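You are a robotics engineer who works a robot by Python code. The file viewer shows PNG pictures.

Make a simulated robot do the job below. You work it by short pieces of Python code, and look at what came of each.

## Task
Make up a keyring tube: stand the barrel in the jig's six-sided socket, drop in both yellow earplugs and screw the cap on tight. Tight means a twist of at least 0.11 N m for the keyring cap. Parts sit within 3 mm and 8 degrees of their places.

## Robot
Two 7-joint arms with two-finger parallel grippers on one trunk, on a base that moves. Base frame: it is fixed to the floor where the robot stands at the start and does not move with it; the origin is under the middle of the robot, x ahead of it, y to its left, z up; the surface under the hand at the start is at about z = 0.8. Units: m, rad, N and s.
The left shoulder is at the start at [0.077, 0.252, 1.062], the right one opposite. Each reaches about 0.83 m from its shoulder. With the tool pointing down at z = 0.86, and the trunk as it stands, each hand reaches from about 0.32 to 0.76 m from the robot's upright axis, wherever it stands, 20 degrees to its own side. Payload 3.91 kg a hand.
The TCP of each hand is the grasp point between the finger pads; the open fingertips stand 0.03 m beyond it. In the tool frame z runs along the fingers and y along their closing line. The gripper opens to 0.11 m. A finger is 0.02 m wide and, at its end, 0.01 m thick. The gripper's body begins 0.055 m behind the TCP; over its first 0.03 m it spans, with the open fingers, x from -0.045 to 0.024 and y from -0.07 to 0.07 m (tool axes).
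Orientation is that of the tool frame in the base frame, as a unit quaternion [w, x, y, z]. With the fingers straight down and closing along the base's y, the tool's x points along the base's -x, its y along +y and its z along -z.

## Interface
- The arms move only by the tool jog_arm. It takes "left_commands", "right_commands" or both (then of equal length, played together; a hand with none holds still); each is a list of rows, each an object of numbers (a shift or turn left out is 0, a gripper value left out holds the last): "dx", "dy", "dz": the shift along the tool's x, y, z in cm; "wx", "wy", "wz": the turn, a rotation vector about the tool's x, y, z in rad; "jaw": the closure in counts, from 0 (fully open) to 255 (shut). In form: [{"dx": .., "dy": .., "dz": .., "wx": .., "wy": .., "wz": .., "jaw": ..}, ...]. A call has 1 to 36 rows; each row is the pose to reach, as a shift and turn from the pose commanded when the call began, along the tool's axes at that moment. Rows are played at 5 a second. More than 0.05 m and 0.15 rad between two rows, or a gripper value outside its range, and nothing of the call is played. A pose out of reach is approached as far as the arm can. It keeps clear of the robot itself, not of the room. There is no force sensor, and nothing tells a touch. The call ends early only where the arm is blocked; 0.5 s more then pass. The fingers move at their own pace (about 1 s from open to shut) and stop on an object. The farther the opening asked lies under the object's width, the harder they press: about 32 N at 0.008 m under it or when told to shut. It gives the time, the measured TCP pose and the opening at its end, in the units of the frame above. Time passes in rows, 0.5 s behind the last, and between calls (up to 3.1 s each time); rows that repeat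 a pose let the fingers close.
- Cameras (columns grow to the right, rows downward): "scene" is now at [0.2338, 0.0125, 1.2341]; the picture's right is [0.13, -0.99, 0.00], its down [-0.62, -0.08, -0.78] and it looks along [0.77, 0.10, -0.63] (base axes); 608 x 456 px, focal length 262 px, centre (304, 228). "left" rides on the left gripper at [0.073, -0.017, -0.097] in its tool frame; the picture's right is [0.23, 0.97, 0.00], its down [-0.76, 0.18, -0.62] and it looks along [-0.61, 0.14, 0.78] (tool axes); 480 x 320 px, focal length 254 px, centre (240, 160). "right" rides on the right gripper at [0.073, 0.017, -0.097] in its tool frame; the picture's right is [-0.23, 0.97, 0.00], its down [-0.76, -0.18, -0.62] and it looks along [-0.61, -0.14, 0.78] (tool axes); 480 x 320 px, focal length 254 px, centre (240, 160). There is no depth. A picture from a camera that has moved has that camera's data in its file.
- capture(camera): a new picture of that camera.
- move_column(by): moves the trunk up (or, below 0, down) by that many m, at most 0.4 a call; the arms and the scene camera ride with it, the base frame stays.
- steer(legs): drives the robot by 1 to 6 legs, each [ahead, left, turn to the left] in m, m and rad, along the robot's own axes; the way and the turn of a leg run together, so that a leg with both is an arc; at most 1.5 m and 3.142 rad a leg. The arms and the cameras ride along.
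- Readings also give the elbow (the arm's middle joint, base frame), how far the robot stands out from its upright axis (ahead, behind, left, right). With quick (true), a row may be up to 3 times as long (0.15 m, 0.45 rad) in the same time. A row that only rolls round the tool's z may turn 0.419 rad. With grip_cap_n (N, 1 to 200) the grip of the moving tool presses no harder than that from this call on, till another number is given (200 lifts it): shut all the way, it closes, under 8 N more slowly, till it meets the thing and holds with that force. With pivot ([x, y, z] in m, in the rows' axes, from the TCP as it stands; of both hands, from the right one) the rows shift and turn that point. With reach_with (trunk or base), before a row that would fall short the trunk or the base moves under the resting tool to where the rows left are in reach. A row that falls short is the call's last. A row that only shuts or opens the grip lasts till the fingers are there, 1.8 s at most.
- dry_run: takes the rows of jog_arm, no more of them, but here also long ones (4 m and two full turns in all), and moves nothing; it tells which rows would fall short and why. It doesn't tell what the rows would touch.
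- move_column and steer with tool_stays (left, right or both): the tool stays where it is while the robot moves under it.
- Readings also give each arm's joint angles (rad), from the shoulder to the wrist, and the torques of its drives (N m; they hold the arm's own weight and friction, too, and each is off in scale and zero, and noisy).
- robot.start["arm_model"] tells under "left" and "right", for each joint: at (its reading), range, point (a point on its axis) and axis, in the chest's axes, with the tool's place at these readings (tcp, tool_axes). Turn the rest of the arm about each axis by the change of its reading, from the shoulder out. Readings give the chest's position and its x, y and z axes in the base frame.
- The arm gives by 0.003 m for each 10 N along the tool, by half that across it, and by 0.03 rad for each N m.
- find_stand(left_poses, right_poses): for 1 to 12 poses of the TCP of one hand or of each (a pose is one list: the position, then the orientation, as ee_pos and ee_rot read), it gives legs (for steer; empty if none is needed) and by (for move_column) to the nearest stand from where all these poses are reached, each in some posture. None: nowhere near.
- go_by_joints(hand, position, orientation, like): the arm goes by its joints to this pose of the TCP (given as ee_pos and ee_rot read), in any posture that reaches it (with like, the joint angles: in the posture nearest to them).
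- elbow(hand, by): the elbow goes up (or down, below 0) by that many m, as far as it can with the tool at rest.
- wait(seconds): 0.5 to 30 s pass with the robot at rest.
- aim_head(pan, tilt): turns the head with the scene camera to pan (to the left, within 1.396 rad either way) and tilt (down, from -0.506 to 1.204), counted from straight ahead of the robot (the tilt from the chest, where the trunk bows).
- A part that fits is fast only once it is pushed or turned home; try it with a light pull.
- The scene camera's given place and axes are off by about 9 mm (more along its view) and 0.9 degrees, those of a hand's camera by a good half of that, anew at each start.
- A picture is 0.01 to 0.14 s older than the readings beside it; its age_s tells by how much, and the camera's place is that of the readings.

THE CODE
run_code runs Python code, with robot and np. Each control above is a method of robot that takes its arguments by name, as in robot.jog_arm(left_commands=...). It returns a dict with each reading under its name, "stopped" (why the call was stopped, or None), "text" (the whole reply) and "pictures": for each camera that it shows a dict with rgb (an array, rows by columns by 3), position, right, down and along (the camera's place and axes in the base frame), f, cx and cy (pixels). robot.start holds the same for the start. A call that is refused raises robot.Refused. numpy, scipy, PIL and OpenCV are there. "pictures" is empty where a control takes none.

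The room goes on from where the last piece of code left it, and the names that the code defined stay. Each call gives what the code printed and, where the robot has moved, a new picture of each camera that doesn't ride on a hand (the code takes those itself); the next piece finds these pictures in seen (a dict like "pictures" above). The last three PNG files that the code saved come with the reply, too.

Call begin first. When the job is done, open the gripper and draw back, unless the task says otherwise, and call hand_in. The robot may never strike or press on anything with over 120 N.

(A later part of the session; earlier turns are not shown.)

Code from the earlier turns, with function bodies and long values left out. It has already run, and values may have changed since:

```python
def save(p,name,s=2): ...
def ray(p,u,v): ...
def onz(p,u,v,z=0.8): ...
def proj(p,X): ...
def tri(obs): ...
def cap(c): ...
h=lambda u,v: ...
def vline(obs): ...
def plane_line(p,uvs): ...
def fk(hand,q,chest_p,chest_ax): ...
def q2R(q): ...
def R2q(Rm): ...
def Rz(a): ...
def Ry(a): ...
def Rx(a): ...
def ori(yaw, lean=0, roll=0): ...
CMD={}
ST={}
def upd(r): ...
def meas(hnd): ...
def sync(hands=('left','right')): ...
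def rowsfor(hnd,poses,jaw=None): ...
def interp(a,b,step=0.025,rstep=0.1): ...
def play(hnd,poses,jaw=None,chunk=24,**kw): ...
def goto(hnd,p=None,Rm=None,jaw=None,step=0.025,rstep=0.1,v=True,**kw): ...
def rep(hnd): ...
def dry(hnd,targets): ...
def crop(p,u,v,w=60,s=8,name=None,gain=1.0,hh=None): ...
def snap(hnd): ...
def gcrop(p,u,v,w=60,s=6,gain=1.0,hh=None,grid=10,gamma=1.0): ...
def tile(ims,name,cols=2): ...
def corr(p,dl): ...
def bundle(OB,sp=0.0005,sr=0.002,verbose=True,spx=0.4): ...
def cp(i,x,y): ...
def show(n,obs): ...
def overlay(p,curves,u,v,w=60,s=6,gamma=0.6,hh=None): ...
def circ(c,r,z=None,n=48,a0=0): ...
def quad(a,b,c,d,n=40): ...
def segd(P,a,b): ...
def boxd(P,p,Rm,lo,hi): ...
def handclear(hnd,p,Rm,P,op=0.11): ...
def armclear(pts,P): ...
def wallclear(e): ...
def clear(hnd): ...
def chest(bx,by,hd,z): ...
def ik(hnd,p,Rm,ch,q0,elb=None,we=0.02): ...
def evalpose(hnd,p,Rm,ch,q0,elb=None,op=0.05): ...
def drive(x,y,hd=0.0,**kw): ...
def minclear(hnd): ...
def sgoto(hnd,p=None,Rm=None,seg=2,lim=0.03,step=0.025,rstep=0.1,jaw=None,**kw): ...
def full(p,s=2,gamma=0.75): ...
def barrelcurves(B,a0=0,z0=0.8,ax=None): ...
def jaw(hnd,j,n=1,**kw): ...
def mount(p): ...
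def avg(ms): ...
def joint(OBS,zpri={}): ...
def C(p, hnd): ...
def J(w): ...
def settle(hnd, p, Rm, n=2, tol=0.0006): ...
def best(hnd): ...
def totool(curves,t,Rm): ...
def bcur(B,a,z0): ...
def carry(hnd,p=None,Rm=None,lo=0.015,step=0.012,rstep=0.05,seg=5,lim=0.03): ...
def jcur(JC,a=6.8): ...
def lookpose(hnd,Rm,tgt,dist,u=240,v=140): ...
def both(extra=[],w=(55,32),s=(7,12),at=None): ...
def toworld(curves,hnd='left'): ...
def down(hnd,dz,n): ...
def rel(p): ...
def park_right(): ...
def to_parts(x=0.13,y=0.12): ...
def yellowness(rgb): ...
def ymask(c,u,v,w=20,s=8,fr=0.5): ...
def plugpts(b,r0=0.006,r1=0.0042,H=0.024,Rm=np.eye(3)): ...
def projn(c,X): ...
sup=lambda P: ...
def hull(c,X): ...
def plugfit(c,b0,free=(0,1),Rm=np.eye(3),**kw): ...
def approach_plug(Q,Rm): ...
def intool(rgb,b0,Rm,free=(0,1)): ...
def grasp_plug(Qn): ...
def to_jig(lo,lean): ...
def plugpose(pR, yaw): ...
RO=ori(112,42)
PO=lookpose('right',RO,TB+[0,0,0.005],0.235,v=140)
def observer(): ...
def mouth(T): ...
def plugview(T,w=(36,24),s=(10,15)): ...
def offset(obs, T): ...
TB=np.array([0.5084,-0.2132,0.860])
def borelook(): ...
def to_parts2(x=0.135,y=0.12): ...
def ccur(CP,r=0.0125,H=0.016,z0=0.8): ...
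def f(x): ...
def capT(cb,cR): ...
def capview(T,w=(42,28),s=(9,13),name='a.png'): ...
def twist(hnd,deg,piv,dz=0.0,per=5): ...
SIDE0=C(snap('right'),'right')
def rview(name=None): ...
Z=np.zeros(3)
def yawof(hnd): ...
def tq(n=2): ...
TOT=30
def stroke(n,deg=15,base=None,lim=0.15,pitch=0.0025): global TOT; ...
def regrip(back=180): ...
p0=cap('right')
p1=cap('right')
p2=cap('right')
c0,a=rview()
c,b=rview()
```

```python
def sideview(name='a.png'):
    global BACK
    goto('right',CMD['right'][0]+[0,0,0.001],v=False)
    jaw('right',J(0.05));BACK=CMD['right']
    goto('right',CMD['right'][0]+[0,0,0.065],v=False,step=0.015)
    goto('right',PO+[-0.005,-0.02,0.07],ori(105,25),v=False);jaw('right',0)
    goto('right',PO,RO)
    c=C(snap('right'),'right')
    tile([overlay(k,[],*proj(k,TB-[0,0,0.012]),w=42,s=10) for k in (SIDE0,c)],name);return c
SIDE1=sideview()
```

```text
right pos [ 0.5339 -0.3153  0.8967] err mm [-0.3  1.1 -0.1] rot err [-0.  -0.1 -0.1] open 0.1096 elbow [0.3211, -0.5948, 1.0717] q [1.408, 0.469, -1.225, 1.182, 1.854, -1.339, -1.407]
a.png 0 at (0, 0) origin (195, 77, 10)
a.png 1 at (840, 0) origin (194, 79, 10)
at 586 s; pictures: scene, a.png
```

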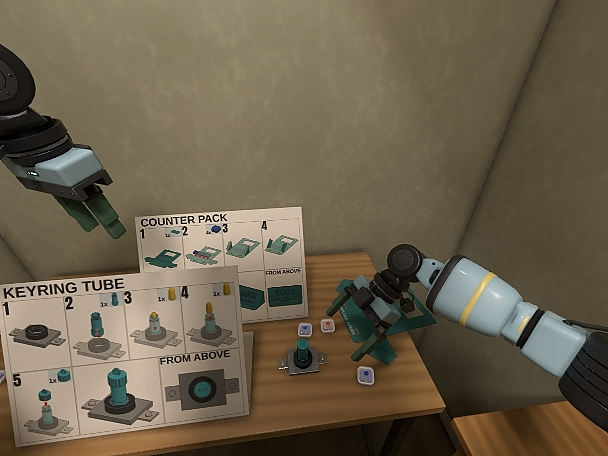

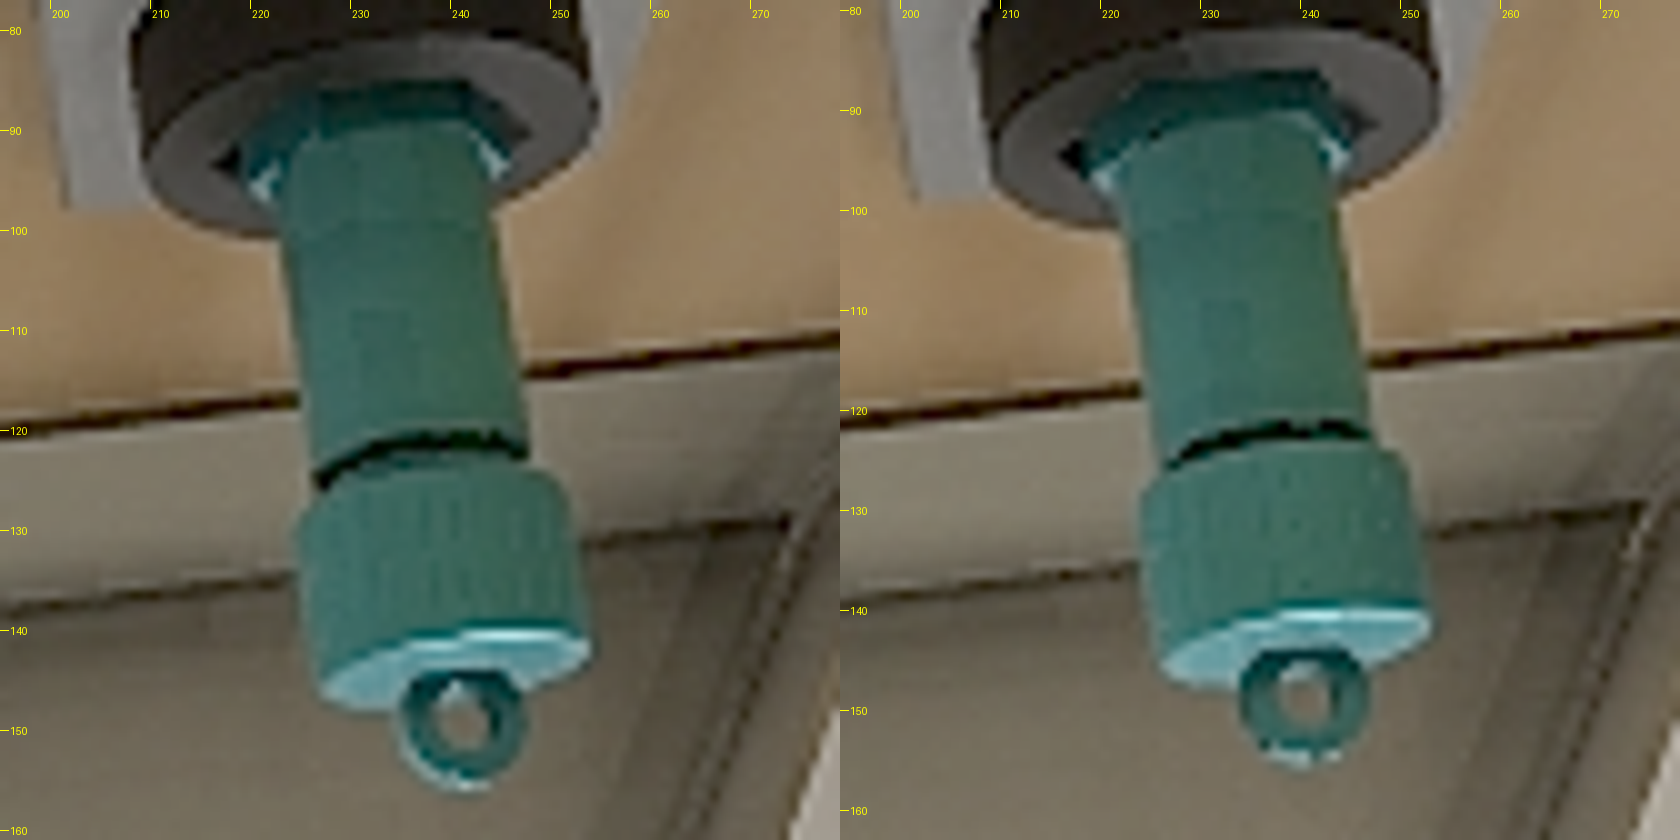

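```python
def backon(yaw=170):
    goto('right',PO+[-0.005,-0.02,0.07],ori(105,25),v=False)
    Rm=Rz(yaw-(-10))@BACK[1]
    goto('right',BACK[0]+[0,0,0.065],Rz(100)@BACK[1],v=False);jaw('right',J(0.042))
    sgoto('right',BACK[0]+[0,0,0.04],Rm,seg=6)
    sgoto('right',BACK[0],Rm,step=0.01,seg=6);upd(robot.wait(seconds=0.5));print(best('right')[0],yawof('right'),tq(2))
    print(jaw('right',J(0.031)),jaw('right',J(0.0212),n=3),tq(2))
    goto('right',CMD['right'][0]+[0,0,-0.001],v=False)
backon()
c0,a=rview()
hit=stroke(18,deg=10,base=0.02,lim=0.10,pitch=0.001);print(hit);clear('right')
c,b=rview();tile([a,b],'a.png')
```

```text
right pos [ 0.5088 -0.2126  0.9236] err mm [0.5 0.9 1.1] rot err [ 0.3 -0.1 -0.1] open 0.0417 elbow [0.3709, -0.4857, 1.1522] q [1.735, 0.134, -1.618, 1.33, 1.429, -1.461, -1.756]
card1 body 0.041; card2 cam 0.125; wall 1.064 base [0.0023, -0.2239, 0.003] chest [0.0229, -0.2223, 1.2135]
right pos [ 0.5084 -0.2124  0.8832] err mm [0.1 1.1 0.7] rot err [ 0.3 -0.1 -0.2] open 0.0417 elbow [0.3676, -0.4819, 1.1282] q [1.669, 0.12, -1.644, 1.281, 1.381, -1.407, -1.775]
card1 body 0.034; card2 cam 0.105; wall 1.059 base [0.0023, -0.2239, 0.003] chest [0.023, -0.2224, 1.2135]
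[ 0.5078 -0.2125  0.884 ] 169.78725948471887 [20.955  0.365  7.635  2.095  0.195 -0.365  0.02 ]
0.0304 0.0249 [20.98   0.26   7.615  2.12   0.185 -0.385  0.005]
tcp [ 0.5077 -0.2131  0.8842] cap in tool [0.0002 0.     0.0289]
tot 580 yaw 160.2 tcp [ 0.5073 -0.2125  0.8837] lag z 2.2 tq [18.82   0.335  6.335  1.935  0.185 -0.25   0.05 ] 0.0249
tot 590 yaw 150.2 tcp [ 0.5071 -0.212   0.8832] lag z 1.7 tq [18.525  0.105  6.435  2.025  0.21  -0.225  0.05 ] 0.0249
tot 600 yaw 140.2 tcp [ 0.5081 -0.213   0.8837] lag z 2.3 tq [19.15  -0.3    6.685  2.17   0.38  -0.51   0.045] 0.0249
tot 610 yaw 130.1 tcp [ 0.5078 -0.2121  0.8837] lag z 2.3 tq [19.69  -1.075  7.185  2.325  0.235  0.035  0.055] 0.0249
tot 620 yaw 120.5 tcp [ 0.5076 -0.2124  0.883 ] lag z 1.6 tq [19.42  -0.05   6.58   2.445  0.34  -0.345  0.025] 0.0249
tot 630 yaw 110.2 tcp [ 0.5079 -0.2123  0.8835] lag z 2.2 tq [19.17  -0.545  6.93   2.255  0.425 -0.435  0.06 ] 0.0249
tot 640 yaw 100.0 tcp [ 0.5075 -0.2125  0.8836] lag z 2.3 tq [18.855 -0.225  6.525  2.665  0.46  -0.515  0.075] 0.0249
tot 650 yaw 90.0 tcp [ 0.5077 -0.2125  0.8832] lag z 1.9 tq [18.535 -0.43   6.49   2.9    0.71  -0.51   0.035] 0.0249
tot 660 yaw 80.3 tcp [ 0.5079 -0.2127  0.8831] lag z 1.8 tq [18.815 -0.045  6.62   2.69   0.39  -0.37   0.06 ] 0.0249
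tot 670 yaw 70.0 tcp [ 0.5078 -0.2126  0.8833] lag z 2.1 tq [19.01  -0.735  6.79   2.64   0.47  -0.47   0.045] 0.0249
tot 680 yaw 60.0 tcp [ 0.5084 -0.2125  0.8831] lag z 1.9 tq [18.655 -1.     6.925  3.075  0.515  0.055  0.065] 0.0249
tot 690 yaw 49.9 tcp [ 0.5081 -0.2123  0.8833] lag z 2.1 tq [18.585 -0.245  6.585  2.985  0.425 -0.34   0.055] 0.0249
tot 700 yaw 40.3 tcp [ 0.508  -0.212   0.8834] lag z 2.3 tq [18.97  -0.59   6.775  2.68   0.3   -0.3    0.06 ] 0.0249
tot 710 yaw 30.5 tcp [ 0.5079 -0.2126  0.8824] lag z 1.3 tq [18.8   -0.69   6.675  2.985  0.35  -0.505  0.05 ] 0.0249
tot 720 yaw 19.9 tcp [ 0.5085 -0.2127  0.8827] lag z 1.7 tq [18.78  -0.585  6.81   3.12   0.425 -0.23   0.085] 0.0249
tot 730 yaw 10.0 tcp [ 0.5087 -0.2123  0.8826] lag z 1.5 tq [18.96  -1.68   6.57   3.05   0.455 -0.08   0.01 ] 0.0249
tot 740 yaw 0.3 tcp [ 0.5084 -0.2126  0.8832] lag z 2.2 tq [19.315 -0.875  6.44   3.185  0.38  -0.42   0.07 ] 0.0249
tot 750 yaw -9.8 tcp [ 0.5082 -0.2129  0.883 ] lag z 2.0 tq [18.895 -0.79   6.55   3.025  0.38  -0.35   0.045] 0.0249
False
card1 body 0.038; card2 fing 0.111; wall 1.056 base [0.0023, -0.2239, 0.003] chest [0.0224, -0.2218, 1.2128]
tcp [ 0.5082 -0.2129  0.883 ] cap in tool [ 0.0003 -0.0002  0.0277]
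a.png 0 at (0, 0) origin (197, 78, 8)
a.png 1 at (720, 0) origin (197, 79, 8)
at 622 s; pictures: scene, a.png
```

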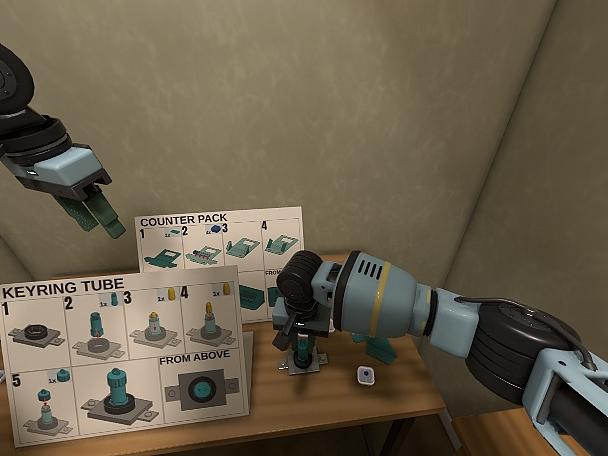

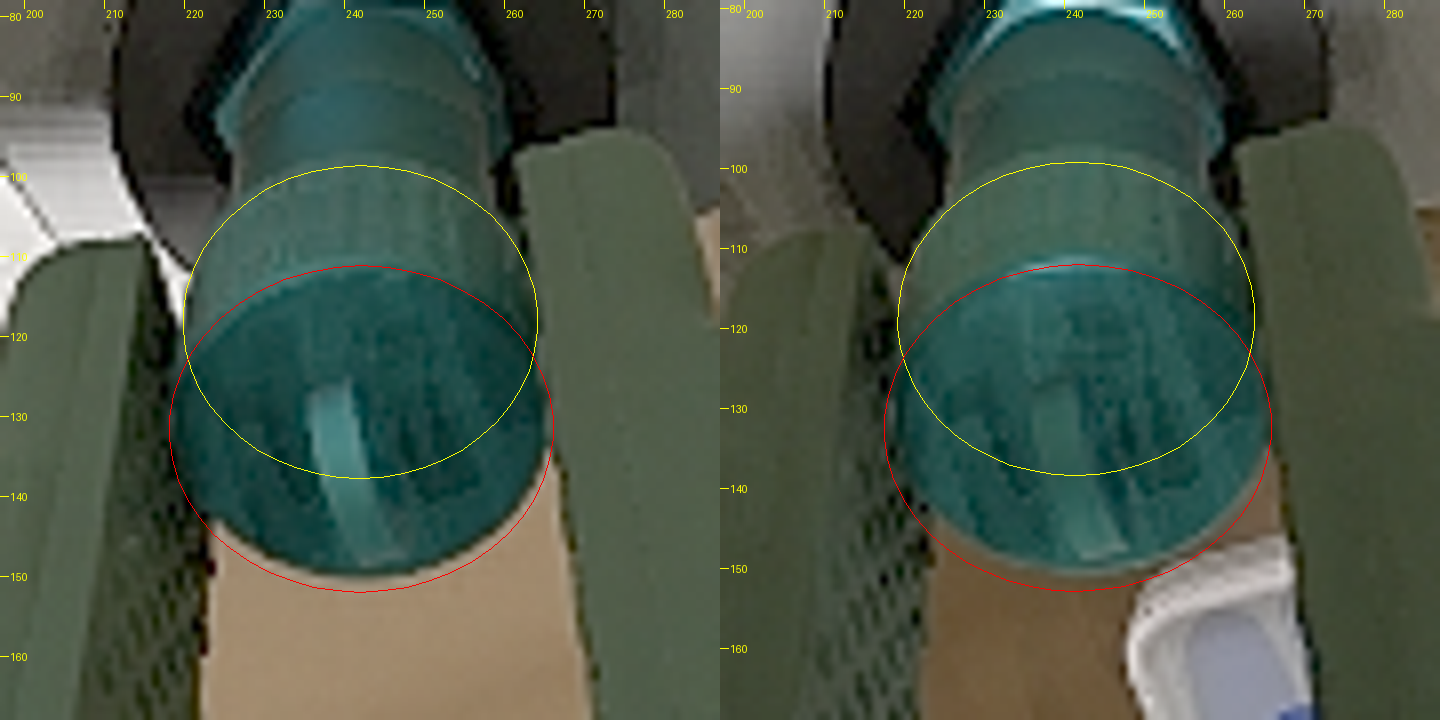

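```python
for s in range(2):
    regrip()
    c0,a=rview()
    hit=stroke(18,deg=10,base=0.02,lim=0.10,pitch=0.001);print(hit)
    if hit: break
clear('right')
c,b=rview();tile([a,b],'a.png')
```

```text
yaw 169.9019228967317 [ 0.5089 -0.2124  0.884 ] [20.65   0.32   7.68   1.97   0.18  -0.365  0.045]
0.0309 0.025 [20.935  0.155  7.54   1.905  0.2   -0.385  0.015]
tcp [ 0.5084 -0.2123  0.884 ] cap in tool [-0.0003  0.001   0.0287]
tot 760 yaw 160.3 tcp [ 0.5093 -0.2128  0.8837] lag z 2.7 tq [19.715  0.505  6.91   1.92   0.03  -0.29   0.06 ] 0.025
tot 770 yaw 150.2 tcp [ 0.5085 -0.213   0.8833] lag z 2.3 tq [19.225  0.29   6.76   1.76   0.135 -0.705  0.09 ] 0.025
tot 780 yaw 139.8 tcp [ 0.5083 -0.213   0.8835] lag z 2.5 tq [19.17   0.485  6.665  2.07   0.15  -0.51   0.065] 0.025
tot 790 yaw 130.1 tcp [ 0.5088 -0.2125  0.8833] lag z 2.4 tq [20.265 -0.045  7.585  2.175  0.26  -0.575  0.04 ] 0.025
tot 800 yaw 120.0 tcp [ 0.5082 -0.2121  0.8835] lag z 2.6 tq [19.68   0.335  7.095  2.29   0.145 -0.295  0.045] 0.025
tot 810 yaw 110.0 tcp [ 0.5085 -0.2127  0.8839] lag z 3.0 tq [19.45   0.39   6.92   2.43   0.205 -0.355  0.07 ] 0.025
tot 820 yaw 100.0 tcp [ 0.5089 -0.2125  0.8836] lag z 2.8 tq [18.91  -0.135  6.645  2.255  0.325 -0.555  0.07 ] 0.025
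tot 830 yaw 90.0 tcp [ 0.5089 -0.2125  0.8845] lag z 3.7 tq [19.015  0.32   6.76   2.495  0.195 -0.42   0.07 ] 0.025
tot 840 yaw 80.0 tcp [ 0.5086 -0.2123  0.8846] lag z 3.8 tq [19.145 -0.105  6.615  1.99   0.18  -0.605  0.07 ] 0.025
tot 850 yaw 70.1 tcp [ 0.5086 -0.2124  0.884 ] lag z 3.3 tq [19.29   0.28   6.805  2.515  0.205 -0.385  0.035] 0.025
tot 860 yaw 60.4 tcp [ 0.5088 -0.2124  0.8837] lag z 3.0 tq [20.365 -0.04   7.35   2.635  0.165 -0.545  0.035] 0.025
tot 870 yaw 50.3 tcp [ 0.5091 -0.2126  0.8842] lag z 3.6 tq [19.335 -0.245  6.91   2.49   0.27  -0.295  0.04 ] 0.025
tot 880 yaw 40.2 tcp [ 0.5085 -0.2121  0.8842] lag z 3.6 tq [19.38  -0.605  7.01   2.515  0.165 -0.3    0.065] 0.025
tot 890 yaw 30.1 tcp [ 0.5091 -0.2123  0.8844] lag z 3.8 tq [19.41  -0.535  6.305  2.71   0.325 -0.49   0.045] 0.025
tot 900 yaw 20.0 tcp [ 0.5098 -0.2126  0.8841] lag z 3.5 tq [19.005 -0.545  6.88   2.88   0.29  -0.12   0.065] 0.025
tot 910 yaw 10.3 tcp [ 0.5091 -0.2123  0.8838] lag z 3.2 tq [19.295 -0.965  6.615  3.     0.34  -0.255  0.045] 0.025
tot 920 yaw 0.1 tcp [ 0.5091 -0.2126  0.8836] lag z 3.1 tq [19.95  -0.635  7.135  2.78   0.03  -0.09   0.06 ] 0.025
tot 930 yaw -10.0 tcp [ 0.5103 -0.2125  0.8835] lag z 3.0 tq [19.03  -0.925  6.63   3.2    0.245 -0.315  0.06 ] 0.025
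False
yaw 170.12998883826253 [ 0.5087 -0.2134  0.8842] [20.885  0.21   7.7    1.915  0.185 -0.36   0.04 ]
0.0307 0.025 [20.925 -0.02   7.59   1.9    0.185 -0.4    0.025]
tcp [ 0.5087 -0.2133  0.8842] cap in tool [-0.0008 -0.0002  0.0288]
tot 940 yaw 160.1 tcp [ 0.5082 -0.2131  0.8837] lag z 3.2 tq [19.665  0.325  7.11   2.03   0.185 -0.165  0.075] 0.025
tot 950 yaw 149.9 tcp [ 0.5081 -0.2128  0.8833] lag z 2.8 tq [19.32  -0.26   6.83   1.965  0.25  -0.46   0.045] 0.025
tot 960 yaw 140.1 tcp [ 0.5079 -0.2125  0.8836] lag z 3.2 tq [19.54  -0.03   6.645  2.03   0.275 -0.475  0.065] 0.025
tot 970 yaw 130.2 tcp [ 0.5078 -0.2125  0.8833] lag z 3.0 tq [18.95  -0.22   6.55   2.025  0.19  -0.5    0.045] 0.025
tot 980 yaw 120.2 tcp [ 0.5078 -0.2131  0.8838] lag z 3.4 tq [19.35  -0.265  6.865  1.995  0.16  -0.385  0.055] 0.025
tot 990 yaw 110.1 tcp [ 0.5082 -0.2127  0.8835] lag z 3.2 tq [19.215 -0.115  6.785  2.09   0.165 -0.525  0.07 ] 0.025
tot 1000 yaw 100.0 tcp [ 0.508  -0.2122  0.8838] lag z 3.5 tq [18.935 -0.445  6.61   2.085  0.215 -0.44   0.045] 0.025
tot 1010 yaw 90.3 tcp [ 0.5077 -0.2119  0.8831] lag z 2.9 tq [18.905 -1.175  7.04   2.315  0.305 -0.105  0.04 ] 0.025
tot 1020 yaw 80.2 tcp [ 0.5075 -0.2118  0.8831] lag z 2.8 tq [18.92  -0.335  6.695  2.39   0.245 -0.405  0.065] 0.025
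tot 1030 yaw 70.0 tcp [ 0.5083 -0.2117  0.8831] lag z 2.9 tq [19.515 -0.26   6.825  2.02  -0.025 -0.225  0.025] 0.025
tot 1040 yaw 60.1 tcp [ 0.5077 -0.2127  0.8833] lag z 3.2 tq [19.16  -0.275  6.91   2.49   0.205 -0.435  0.035] 0.025
tot 1050 yaw 50.4 tcp [ 0.5077 -0.2118  0.8829] lag z 2.7 tq [18.79  -0.275  6.57   2.66   0.215 -0.45   0.03 ] 0.025
tot 1060 yaw 40.3 tcp [ 0.508  -0.2123  0.8825] lag z 2.4 tq [20.125 -0.165  7.545  2.92   0.28  -0.385  0.045] 0.025
tot 1070 yaw 30.1 tcp [ 0.5086 -0.2115  0.8831] lag z 3.0 tq [20.7   -0.455  7.4    2.675  0.19  -0.35   0.005] 0.025
tot 1080 yaw 20.4 tcp [ 0.508  -0.2123  0.8834] lag z 3.3 tq [20.62  -0.435  7.455  3.095  0.18  -0.46   0.05 ] 0.025
tot 1090 yaw 10.3 tcp [ 0.5086 -0.2122  0.8829] lag z 2.8 tq [20.415 -0.695  7.41   3.14   0.2   -0.405  0.01 ] 0.025
tot 1100 yaw 0.2 tcp [ 0.5087 -0.2127  0.8829] lag z 2.9 tq [19.455 -0.65   6.85   3.13   0.19  -0.315  0.055] 0.025
tot 1110 yaw -9.9 tcp [ 0.5086 -0.2126  0.8828] lag z 2.8 tq [20.25  -0.94   7.48   3.19   0.21  -0.405  0.045] 0.025
False
card1 body 0.039; card2 fing 0.111; wall 1.056 base [0.0023, -0.2239, 0.003] chest [0.024, -0.2211, 1.2121]
tcp [ 0.5086 -0.2126  0.8828] cap in tool [ 0.0005 -0.0005  0.0275]
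a.png 0 at (0, 0) origin (197, 79, 8)
a.png 1 at (720, 0) origin (196, 79, 8)
at 687 s; pictures: scene, a.png
```

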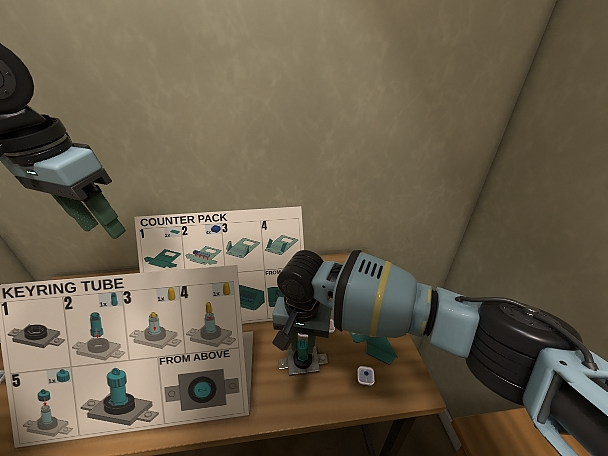

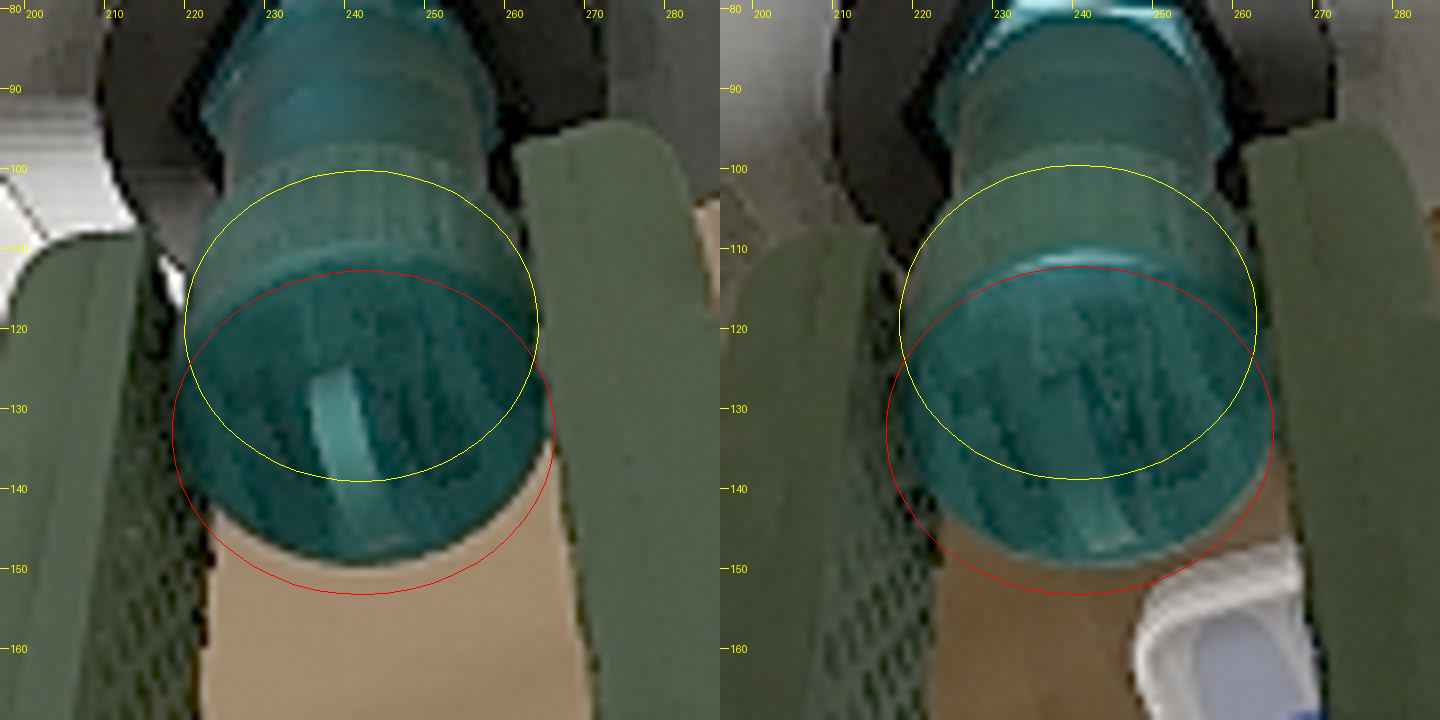

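```python
SIDE2=sideview()
tile([overlay(k,[],*proj(k,TB-[0,0,0.012]),w=28,hh=42,s=10) for k in (SIDE0,SIDE1,SIDE2)],'a.png',3)
```

```text
right pos [ 0.535  -0.3164  0.9008] err mm [0.8 0.  4. ] rot err [ 0.4 -0.3  0.2] open 0.1099 elbow [0.3196, -0.597, 1.0665] q [1.384, 0.457, -1.168, 1.175, 1.819, -1.374, -1.414]
a.png 0 at (0, 0) origin (195, 77, 10)
a.png 1 at (840, 0) origin (194, 77, 10)
a.png 0 at (0, 0) origin (209, 77, 10)
a.png 1 at (560, 0) origin (208, 79, 10)
a.png 2 at (1120, 0) origin (208, 77, 10)
at 696 s; pictures: scene, a.png
```

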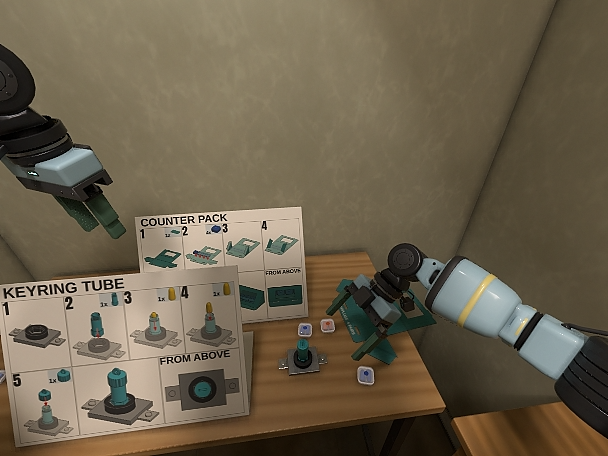

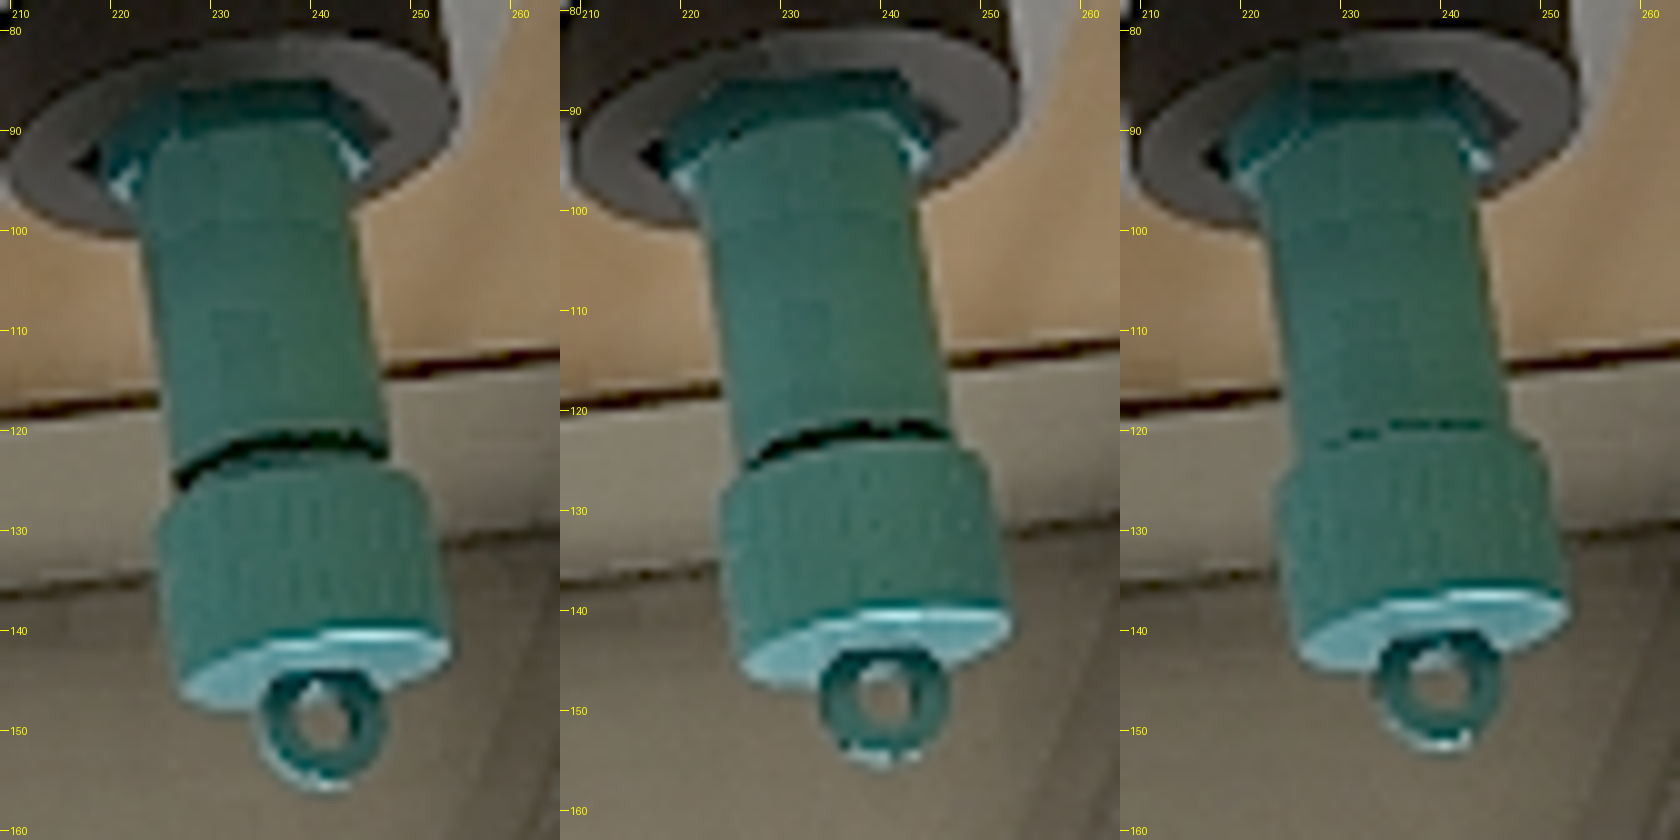

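```python
BACK=(BACK[0]+[-0.0003,0,-0.002],BACK[1])
backon()
c0,a=rview()
hit=stroke(18,deg=10,base=0.02,lim=0.10,pitch=0.001);print(hit);clear('right')
c,b=rview();tile([a,b],'a.png')
```

```text
right pos [ 0.5086 -0.2127  0.9199] err mm [0.6 0.8 0.9] rot err [0.  0.2 0.1] open 0.0417 elbow [0.3704, -0.4892, 1.14] q [1.696, 0.134, -1.573, 1.323, 1.388, -1.494, -1.768]
card1 body 0.04; card2 cam 0.122; wall 1.064 base [0.0023, -0.2239, 0.003] chest [0.0226, -0.2225, 1.2118]
right pos [ 0.5087 -0.2119  0.8809] err mm [0.7 1.6 1.9] rot err [0.  0.2 0. ] open 0.0417 elbow [0.3677, -0.4795, 1.1227] q [1.648, 0.117, -1.621, 1.276, 1.358, -1.424, -1.782]
card1 body 0.033; card2 cam 0.102; wall 1.058 base [0.0023, -0.2239, 0.003] chest [0.0228, -0.2225, 1.2116]
[ 0.5075 -0.2129  0.8808] 169.9017799082952 [20.98   0.315  7.48   2.345  0.195 -0.36   0.02 ]
0.0304 0.0251 [20.88  -0.225  7.655  2.215  0.19  -0.365  0.02 ]
tcp [ 0.5075 -0.2129  0.8809] cap in tool [0.0006 0.     0.0256]
tot 1120 yaw 160.1 tcp [ 0.5071 -0.2123  0.8815] lag z 3.5 tq [21.435  0.015  7.895  1.565 -0.3   -0.115  0.055] 0.0251
tot 1130 yaw 150.1 tcp [ 0.5068 -0.2129  0.8813] lag z 3.4 tq [20.63   0.375  7.655  2.42   0.12  -0.435  0.03 ] 0.0251
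tot 1140 yaw 140.0 tcp [ 0.5072 -0.2128  0.8811] lag z 3.1 tq [19.42   0.095  6.855  2.38   0.16  -0.345  0.035] 0.0251
tot 1150 yaw 130.0 tcp [ 0.5069 -0.2126  0.8811] lag z 3.3 tq [19.69  -0.285  6.68   2.085  0.17  -0.43   0.055] 0.0251
tot 1160 yaw 120.0 tcp [ 0.5067 -0.2124  0.8815] lag z 3.6 tq [20.615 -0.445  7.65   2.365  0.16  -0.485  0.045] 0.0251
tot 1170 yaw 110.0 tcp [ 0.5077 -0.2119  0.8812] lag z 3.3 tq [20.67   0.15   7.42   2.825  0.15  -0.435  0.025] 0.0251
tot 1180 yaw 100.0 tcp [ 0.5079 -0.212   0.8811] lag z 3.3 tq [20.715  0.075  7.465  2.89   0.17  -0.405  0.045] 0.0251
tot 1190 yaw 90.0 tcp [ 0.5082 -0.2123  0.8804] lag z 2.6 tq [19.395 -0.385  6.775  2.58   0.21  -0.465  0.05 ] 0.0251
tot 1200 yaw 80.0 tcp [ 0.5079 -0.212   0.8814] lag z 3.6 tq [20.745 -0.705  7.665  2.86   0.15  -0.4    0.045] 0.0251
tot 1210 yaw 70.3 tcp [ 0.5085 -0.2128  0.8806] lag z 2.9 tq [20.15  -0.205  6.985  3.145  0.33  -0.4    0.03 ] 0.0251
tot 1220 yaw 60.0 tcp [ 0.5083 -0.2121  0.8807] lag z 3.0 tq [19.405 -0.935  7.195  3.735  0.75  -0.73   0.06 ] 0.0251
tot 1230 yaw 50.1 tcp [ 0.5078 -0.2126  0.8808] lag z 3.1 tq [19.605 -1.25   7.05   3.47   0.685 -0.72   0.035] 0.0251
tot 1240 yaw 40.2 tcp [ 0.5076 -0.2118  0.8808] lag z 3.2 tq [18.38  -0.94   6.56   3.65   0.785 -0.49   0.085] 0.0251
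tot 1250 yaw 30.3 tcp [ 0.5075 -0.2128  0.8805] lag z 2.9 tq [18.4   -0.985  6.37   3.315  0.61  -0.43   0.06 ] 0.0251
tot 1260 yaw 20.3 tcp [ 0.5083 -0.2126  0.8806] lag z 3.0 tq [18.59  -0.44   6.075  3.545  0.515 -0.33   0.065] 0.0251
tot 1270 yaw 10.2 tcp [ 0.5085 -0.2127  0.8814] lag z 3.8 tq [20.27  -1.395  7.345  3.53   0.245 -0.395  0.045] 0.0251
tot 1280 yaw 0.2 tcp [ 0.5081 -0.2126  0.8806] lag z 3.0 tq [20.24  -1.375  7.28   3.74   0.245 -0.41   0.05 ] 0.0251
tot 1290 yaw -9.6 tcp [ 0.5085 -0.2122  0.8802] lag z 2.7 tq [19.225 -1.085  6.685  3.555  0.155 -0.31   0.045] 0.0251
False
card1 body 0.039; card2 fing 0.109; wall 1.052 base [0.0023, -0.2239, 0.003] chest [0.0224, -0.2225, 1.212]
tcp [ 0.5085 -0.2122  0.8802] cap in tool [ 0.0005 -0.0009  0.0249]
a.png 0 at (0, 0) origin (197, 81, 8)
a.png 1 at (720, 0) origin (196, 82, 8)
at 732 s; pictures: scene, a.png
```

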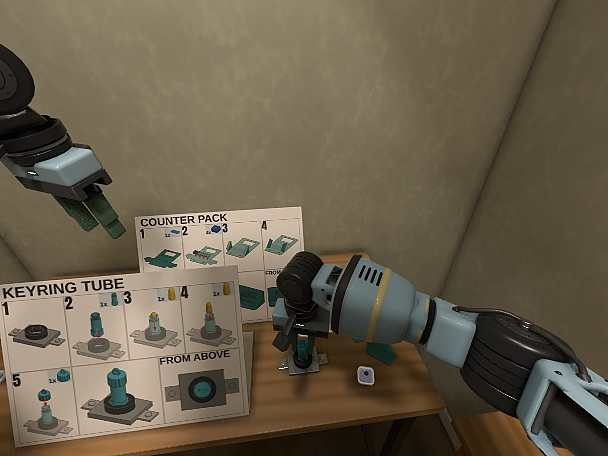

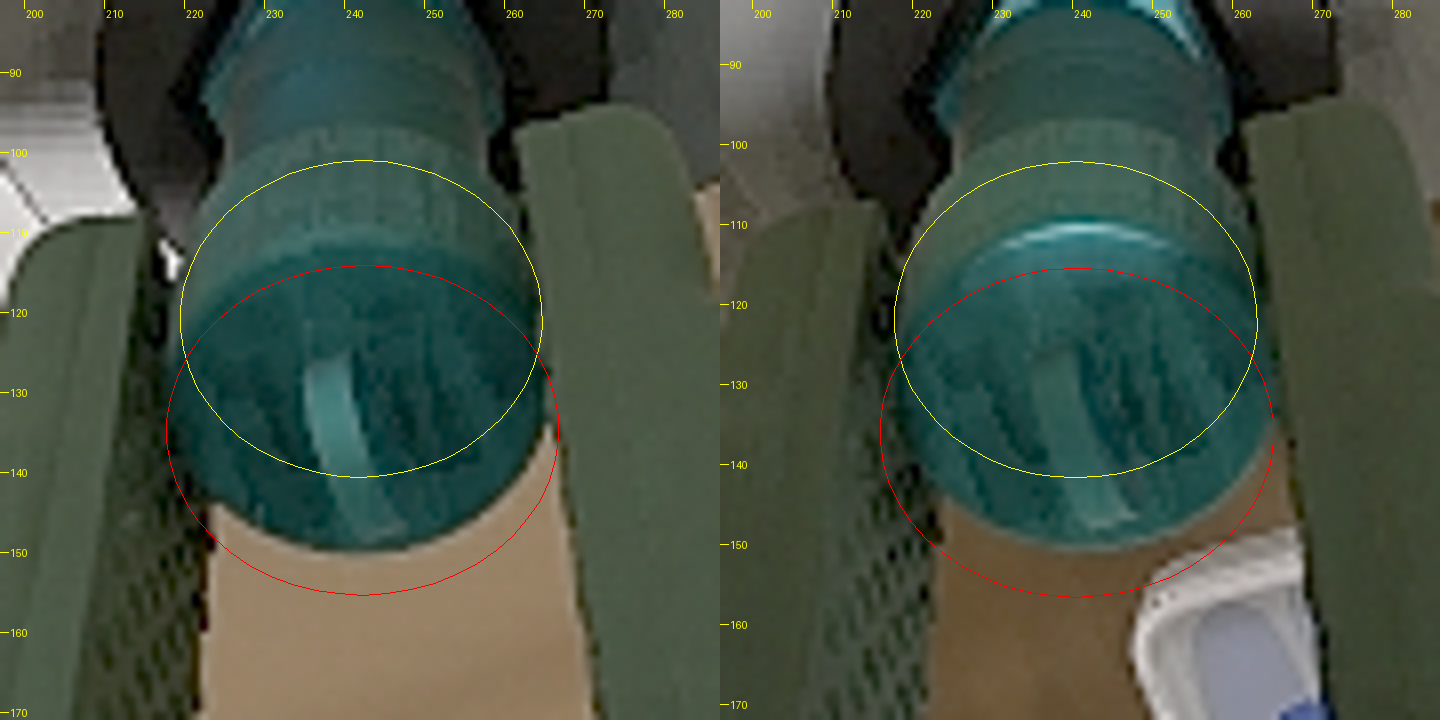

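```python
for s in range(2):
    regrip()
    c0,a=rview()
    hit=stroke(18,deg=10,base=0.02,lim=0.10,pitch=0.0015);print(hit)
    if hit: break
clear('right')
c,b=rview();tile([a,b],'a.png')
```

```text
yaw 170.1302835507817 [ 0.5073 -0.2128  0.8803] [20.685  0.155  7.555  2.26   0.19  -0.355  0.03 ]
0.0308 0.0249 [20.775 -0.055  7.495  2.21   0.185 -0.325  0.02 ]
tcp [ 0.5074 -0.2129  0.8803] cap in tool [0.0006 0.0001 0.025 ]
tot 1300 yaw 160.0 tcp [ 0.5072 -0.2128  0.8804] lag z 2.9 tq [20.75  -0.03   7.68   2.145  0.12  -0.415  0.05 ] 0.0249
tot 1310 yaw 150.0 tcp [ 0.5072 -0.212   0.8809] lag z 3.5 tq [20.45  -0.165  7.65   2.43   0.19  -0.41   0.045] 0.0249
tot 1320 yaw 140.1 tcp [ 0.5076 -0.212   0.8806] lag z 3.3 tq [20.615 -0.085  7.58   2.505  0.18  -0.45   0.055] 0.0249
tot 1330 yaw 130.5 tcp [ 0.5069 -0.2119  0.8806] lag z 3.3 tq [20.64   0.06   7.665  2.41   0.075 -0.625  0.025] 0.0249
tot 1340 yaw 120.1 tcp [ 0.5077 -0.2116  0.8806] lag z 3.3 tq [19.61   0.385  6.255  1.985  0.135 -0.7    0.07 ] 0.0249
tot 1350 yaw 110.4 tcp [ 0.5089 -0.2129  0.8808] lag z 3.5 tq [20.79  -0.1    7.435  1.94  -0.165 -0.455  0.005] 0.0249
tot 1360 yaw 100.2 tcp [ 0.508  -0.2128  0.8815] lag z 4.3 tq [20.66  -0.61   7.365  2.68   0.025 -0.44   0.03 ] 0.0249
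tot 1370 yaw 90.0 tcp [ 0.5083 -0.2127  0.881 ] lag z 3.8 tq [20.7   -0.735  7.705  2.775  0.165 -0.45   0.045] 0.0249
tot 1380 yaw 80.1 tcp [ 0.5089 -0.2125  0.8801] lag z 2.9 tq [20.075 -0.71   7.395  2.89   0.525 -0.575 -0.005] 0.0249
tot 1390 yaw 70.1 tcp [ 0.508  -0.2121  0.8804] lag z 3.4 tq [19.475 -0.645  6.97   3.705  0.755 -0.57   0.06 ] 0.0249
tot 1400 yaw 60.0 tcp [ 0.5083 -0.212   0.8799] lag z 2.8 tq [18.75  -0.915  6.505  2.99   0.6   -0.485  0.06 ] 0.0249
tot 1410 yaw 50.4 tcp [ 0.5081 -0.2121  0.8799] lag z 2.9 tq [19.99  -1.13   7.445  3.075  0.32  -0.41   0.045] 0.0249
tot 1420 yaw 40.1 tcp [ 0.5087 -0.2125  0.8805] lag z 3.6 tq [20.485 -1.165  7.425  3.185  0.185 -0.42   0.045] 0.0249
tot 1430 yaw 30.3 tcp [ 0.5094 -0.2122  0.8808] lag z 3.9 tq [20.195 -1.015  7.295  3.29   0.495 -0.47   0.07 ] 0.0249
tot 1440 yaw 20.3 tcp [ 0.5089 -0.2124  0.8805] lag z 3.7 tq [18.875 -1.06   6.57   3.29   0.34  -0.405  0.195] 0.0249
True
card1 body 0.037; card2 fing 0.11; wall 1.056 base [0.0023, -0.2239, 0.003] chest [0.0252, -0.2239, 1.2122]
tcp [ 0.5089 -0.2124  0.8805] cap in tool [ 0.0011 -0.0002  0.0252]
a.png 0 at (0, 0) origin (197, 81, 8)
a.png 1 at (720, 0) origin (197, 80, 8)
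at 762 s; pictures: scene, a.png
```

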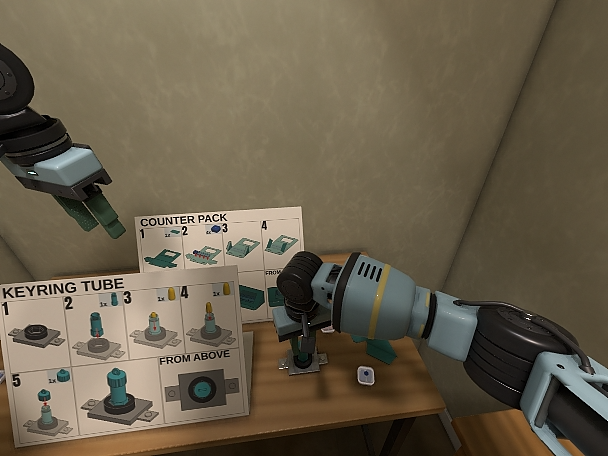

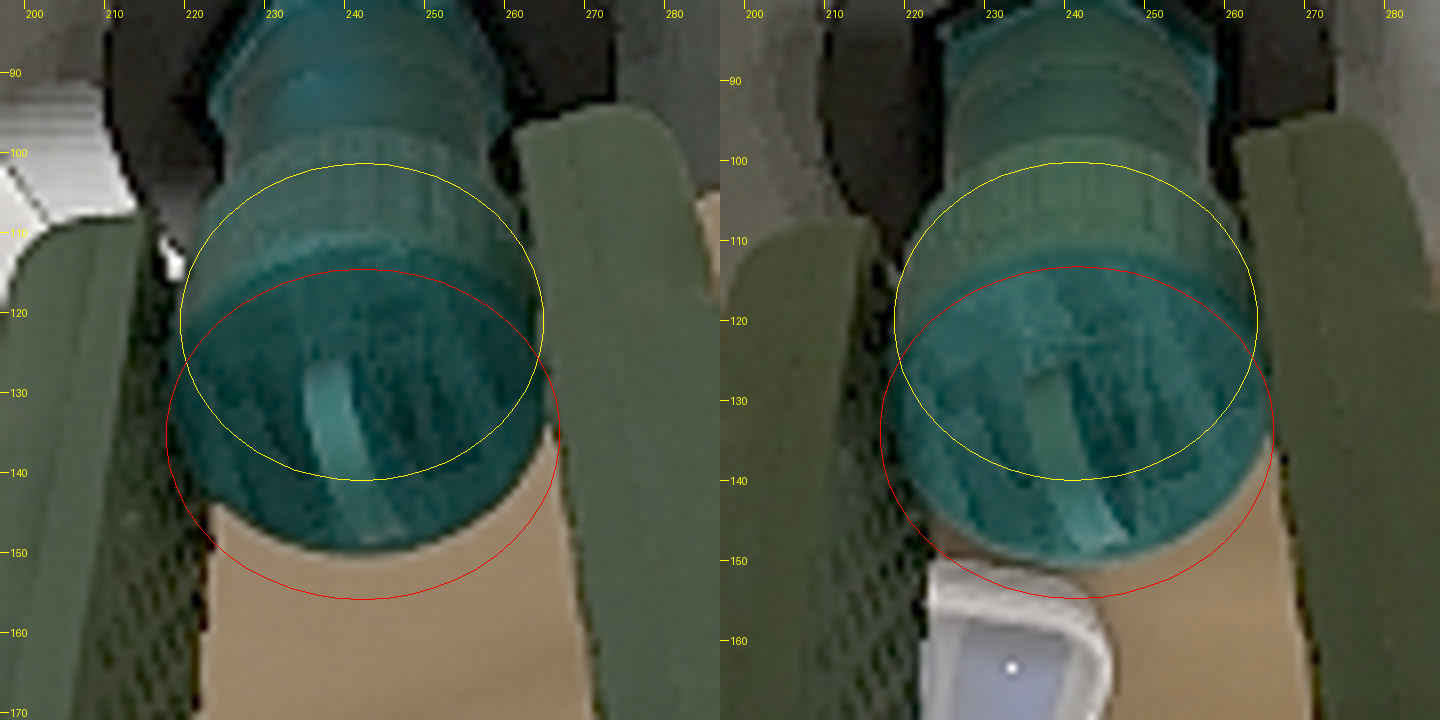

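```python
ims=[gcrop(cap('right'),241,120,w=32,hh=45,s=6,gamma=0.6)]
print(tq(4))
for k in range(3):
    twist('right',-4,Z,per=2);TOT+=4;T=tq(4);print('yaw %.1f'%yawof('right'),T,ST['right_opening'])
    ims.append(gcrop(cap('right'),241,120,w=32,hh=45,s=6,gamma=0.6))
    if T[6]>0.27: break
tile(ims,'a.png',4)
```

```text
[19.1125 -0.8725  6.525   3.2875  0.4075 -0.36    0.1375]
yaw 16.3 [19.0625 -0.97    6.7425  3.185   0.3175 -0.34    0.2125] 0.025
yaw 12.7 [19.7    -1.2275  7.0825  3.8725  0.5725 -0.525   0.175 ] 0.025
yaw 8.4 [20.4975 -0.935   7.3625  3.505   0.16   -0.335   0.14  ] 0.0246
a.png 0 at (0, 0) origin (209, 75, 6)
a.png 1 at (384, 0) origin (209, 75, 6)
a.png 2 at (768, 0) origin (209, 75, 6)
a.png 3 at (1152, 0) origin (209, 75, 6)
at 769 s; pictures: scene, a.png
```

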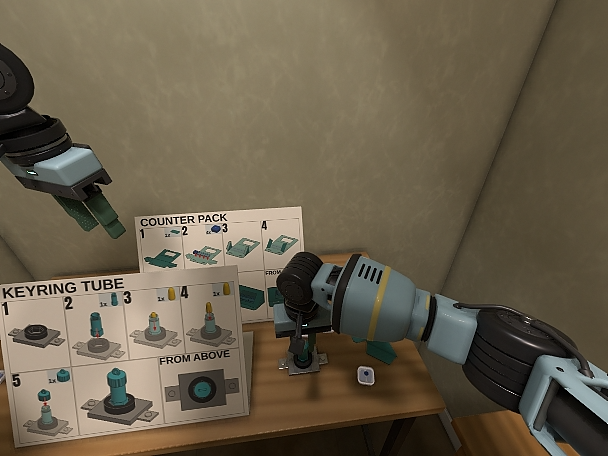

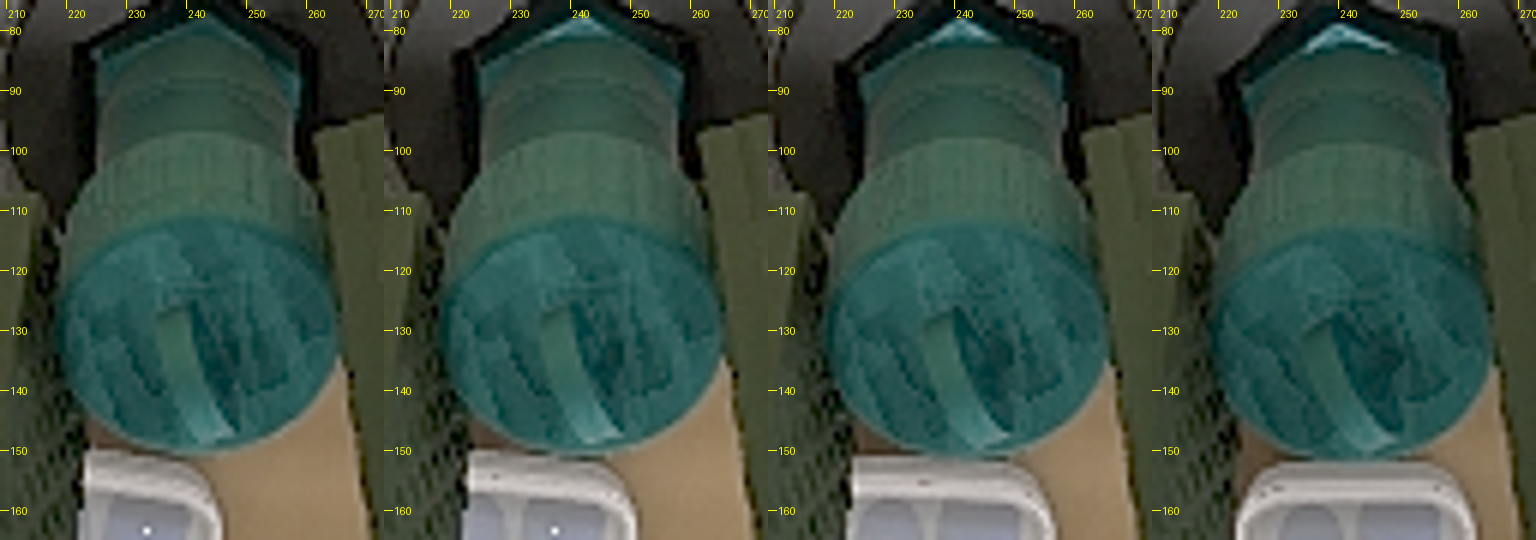

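```python
goto('right',CMD['right'][0]+[0,0,0.0005],v=False)
jaw('right',J(0.042))
twist('right',60,Z,per=8);upd(robot.wait(seconds=0.5));t,Rm=best('right');print(t,tq(3))
goto('right',CMD['right'][0]+np.r_[(np.array([0.5081,-0.2127])-t[:2])*0.7,0],v=False)
print(jaw('right',J(0.031)),jaw('right',J(0.0197),n=3),tq(3))
goto('right',CMD['right'][0]+[0,0,-0.001],v=False)
ims=[gcrop(cap('right'),241,120,w=32,hh=45,s=6,gamma=0.6)];print(tq(3))
for k in range(6):
    twist('right',-2,Z,per=1);T=tq(3);print('yaw %.1f'%yawof('right'),T,ST['right_opening'])
    ims.append(gcrop(cap('right'),241,120,w=32,hh=45,s=6,gamma=0.6))
    if T[6]>0.235: break
tile(ims,'a.png',4)
```

```text
[ 0.5077 -0.213   0.8815] [20.56   -0.3967  7.4433  2.98    0.2067 -0.37    0.04  ]
0.0308 0.0247 [20.6367 -0.4133  7.5067  2.99    0.22   -0.3833  0.0233]
[19.54   -0.5633  6.7633  2.81    0.1567 -0.2867  0.01  ]
yaw 66.5 [19.1533 -0.2933  6.96    2.77    0.26   -0.36    0.2233] 0.0247
yaw 64.4 [19.04   -0.41    6.6967  2.8033  0.3467 -0.3933  0.2267] 0.0247
yaw 62.5 [18.8433 -1.44    6.81    3.0533  0.4567 -0.09    0.2167] 0.0247
yaw 60.5 [19.2367 -0.5633  6.3767  2.9333  0.3933 -0.48    0.2133] 0.0247
yaw 58.6 [18.9633 -0.64    6.54    2.88    0.38   -0.45    0.2133] 0.0247
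yaw 56.3 [19.0033 -0.6533  6.77    2.84    0.3133 -0.4467  0.1933] 0.0247
a.png 0 at (0, 0) origin (209, 75, 6)
a.png 1 at (384, 0) origin (209, 75, 6)
a.png 2 at (768, 0) origin (209, 75, 6)
a.png 3 at (1152, 0) origin (209, 75, 6)
a.png 4 at (0, 540) origin (209, 75, 6)
a.png 5 at (384, 540) origin (209, 75, 6)
a.png 6 at (768, 540) origin (209, 75, 6)
at 788 s; pictures: scene, a.png
```

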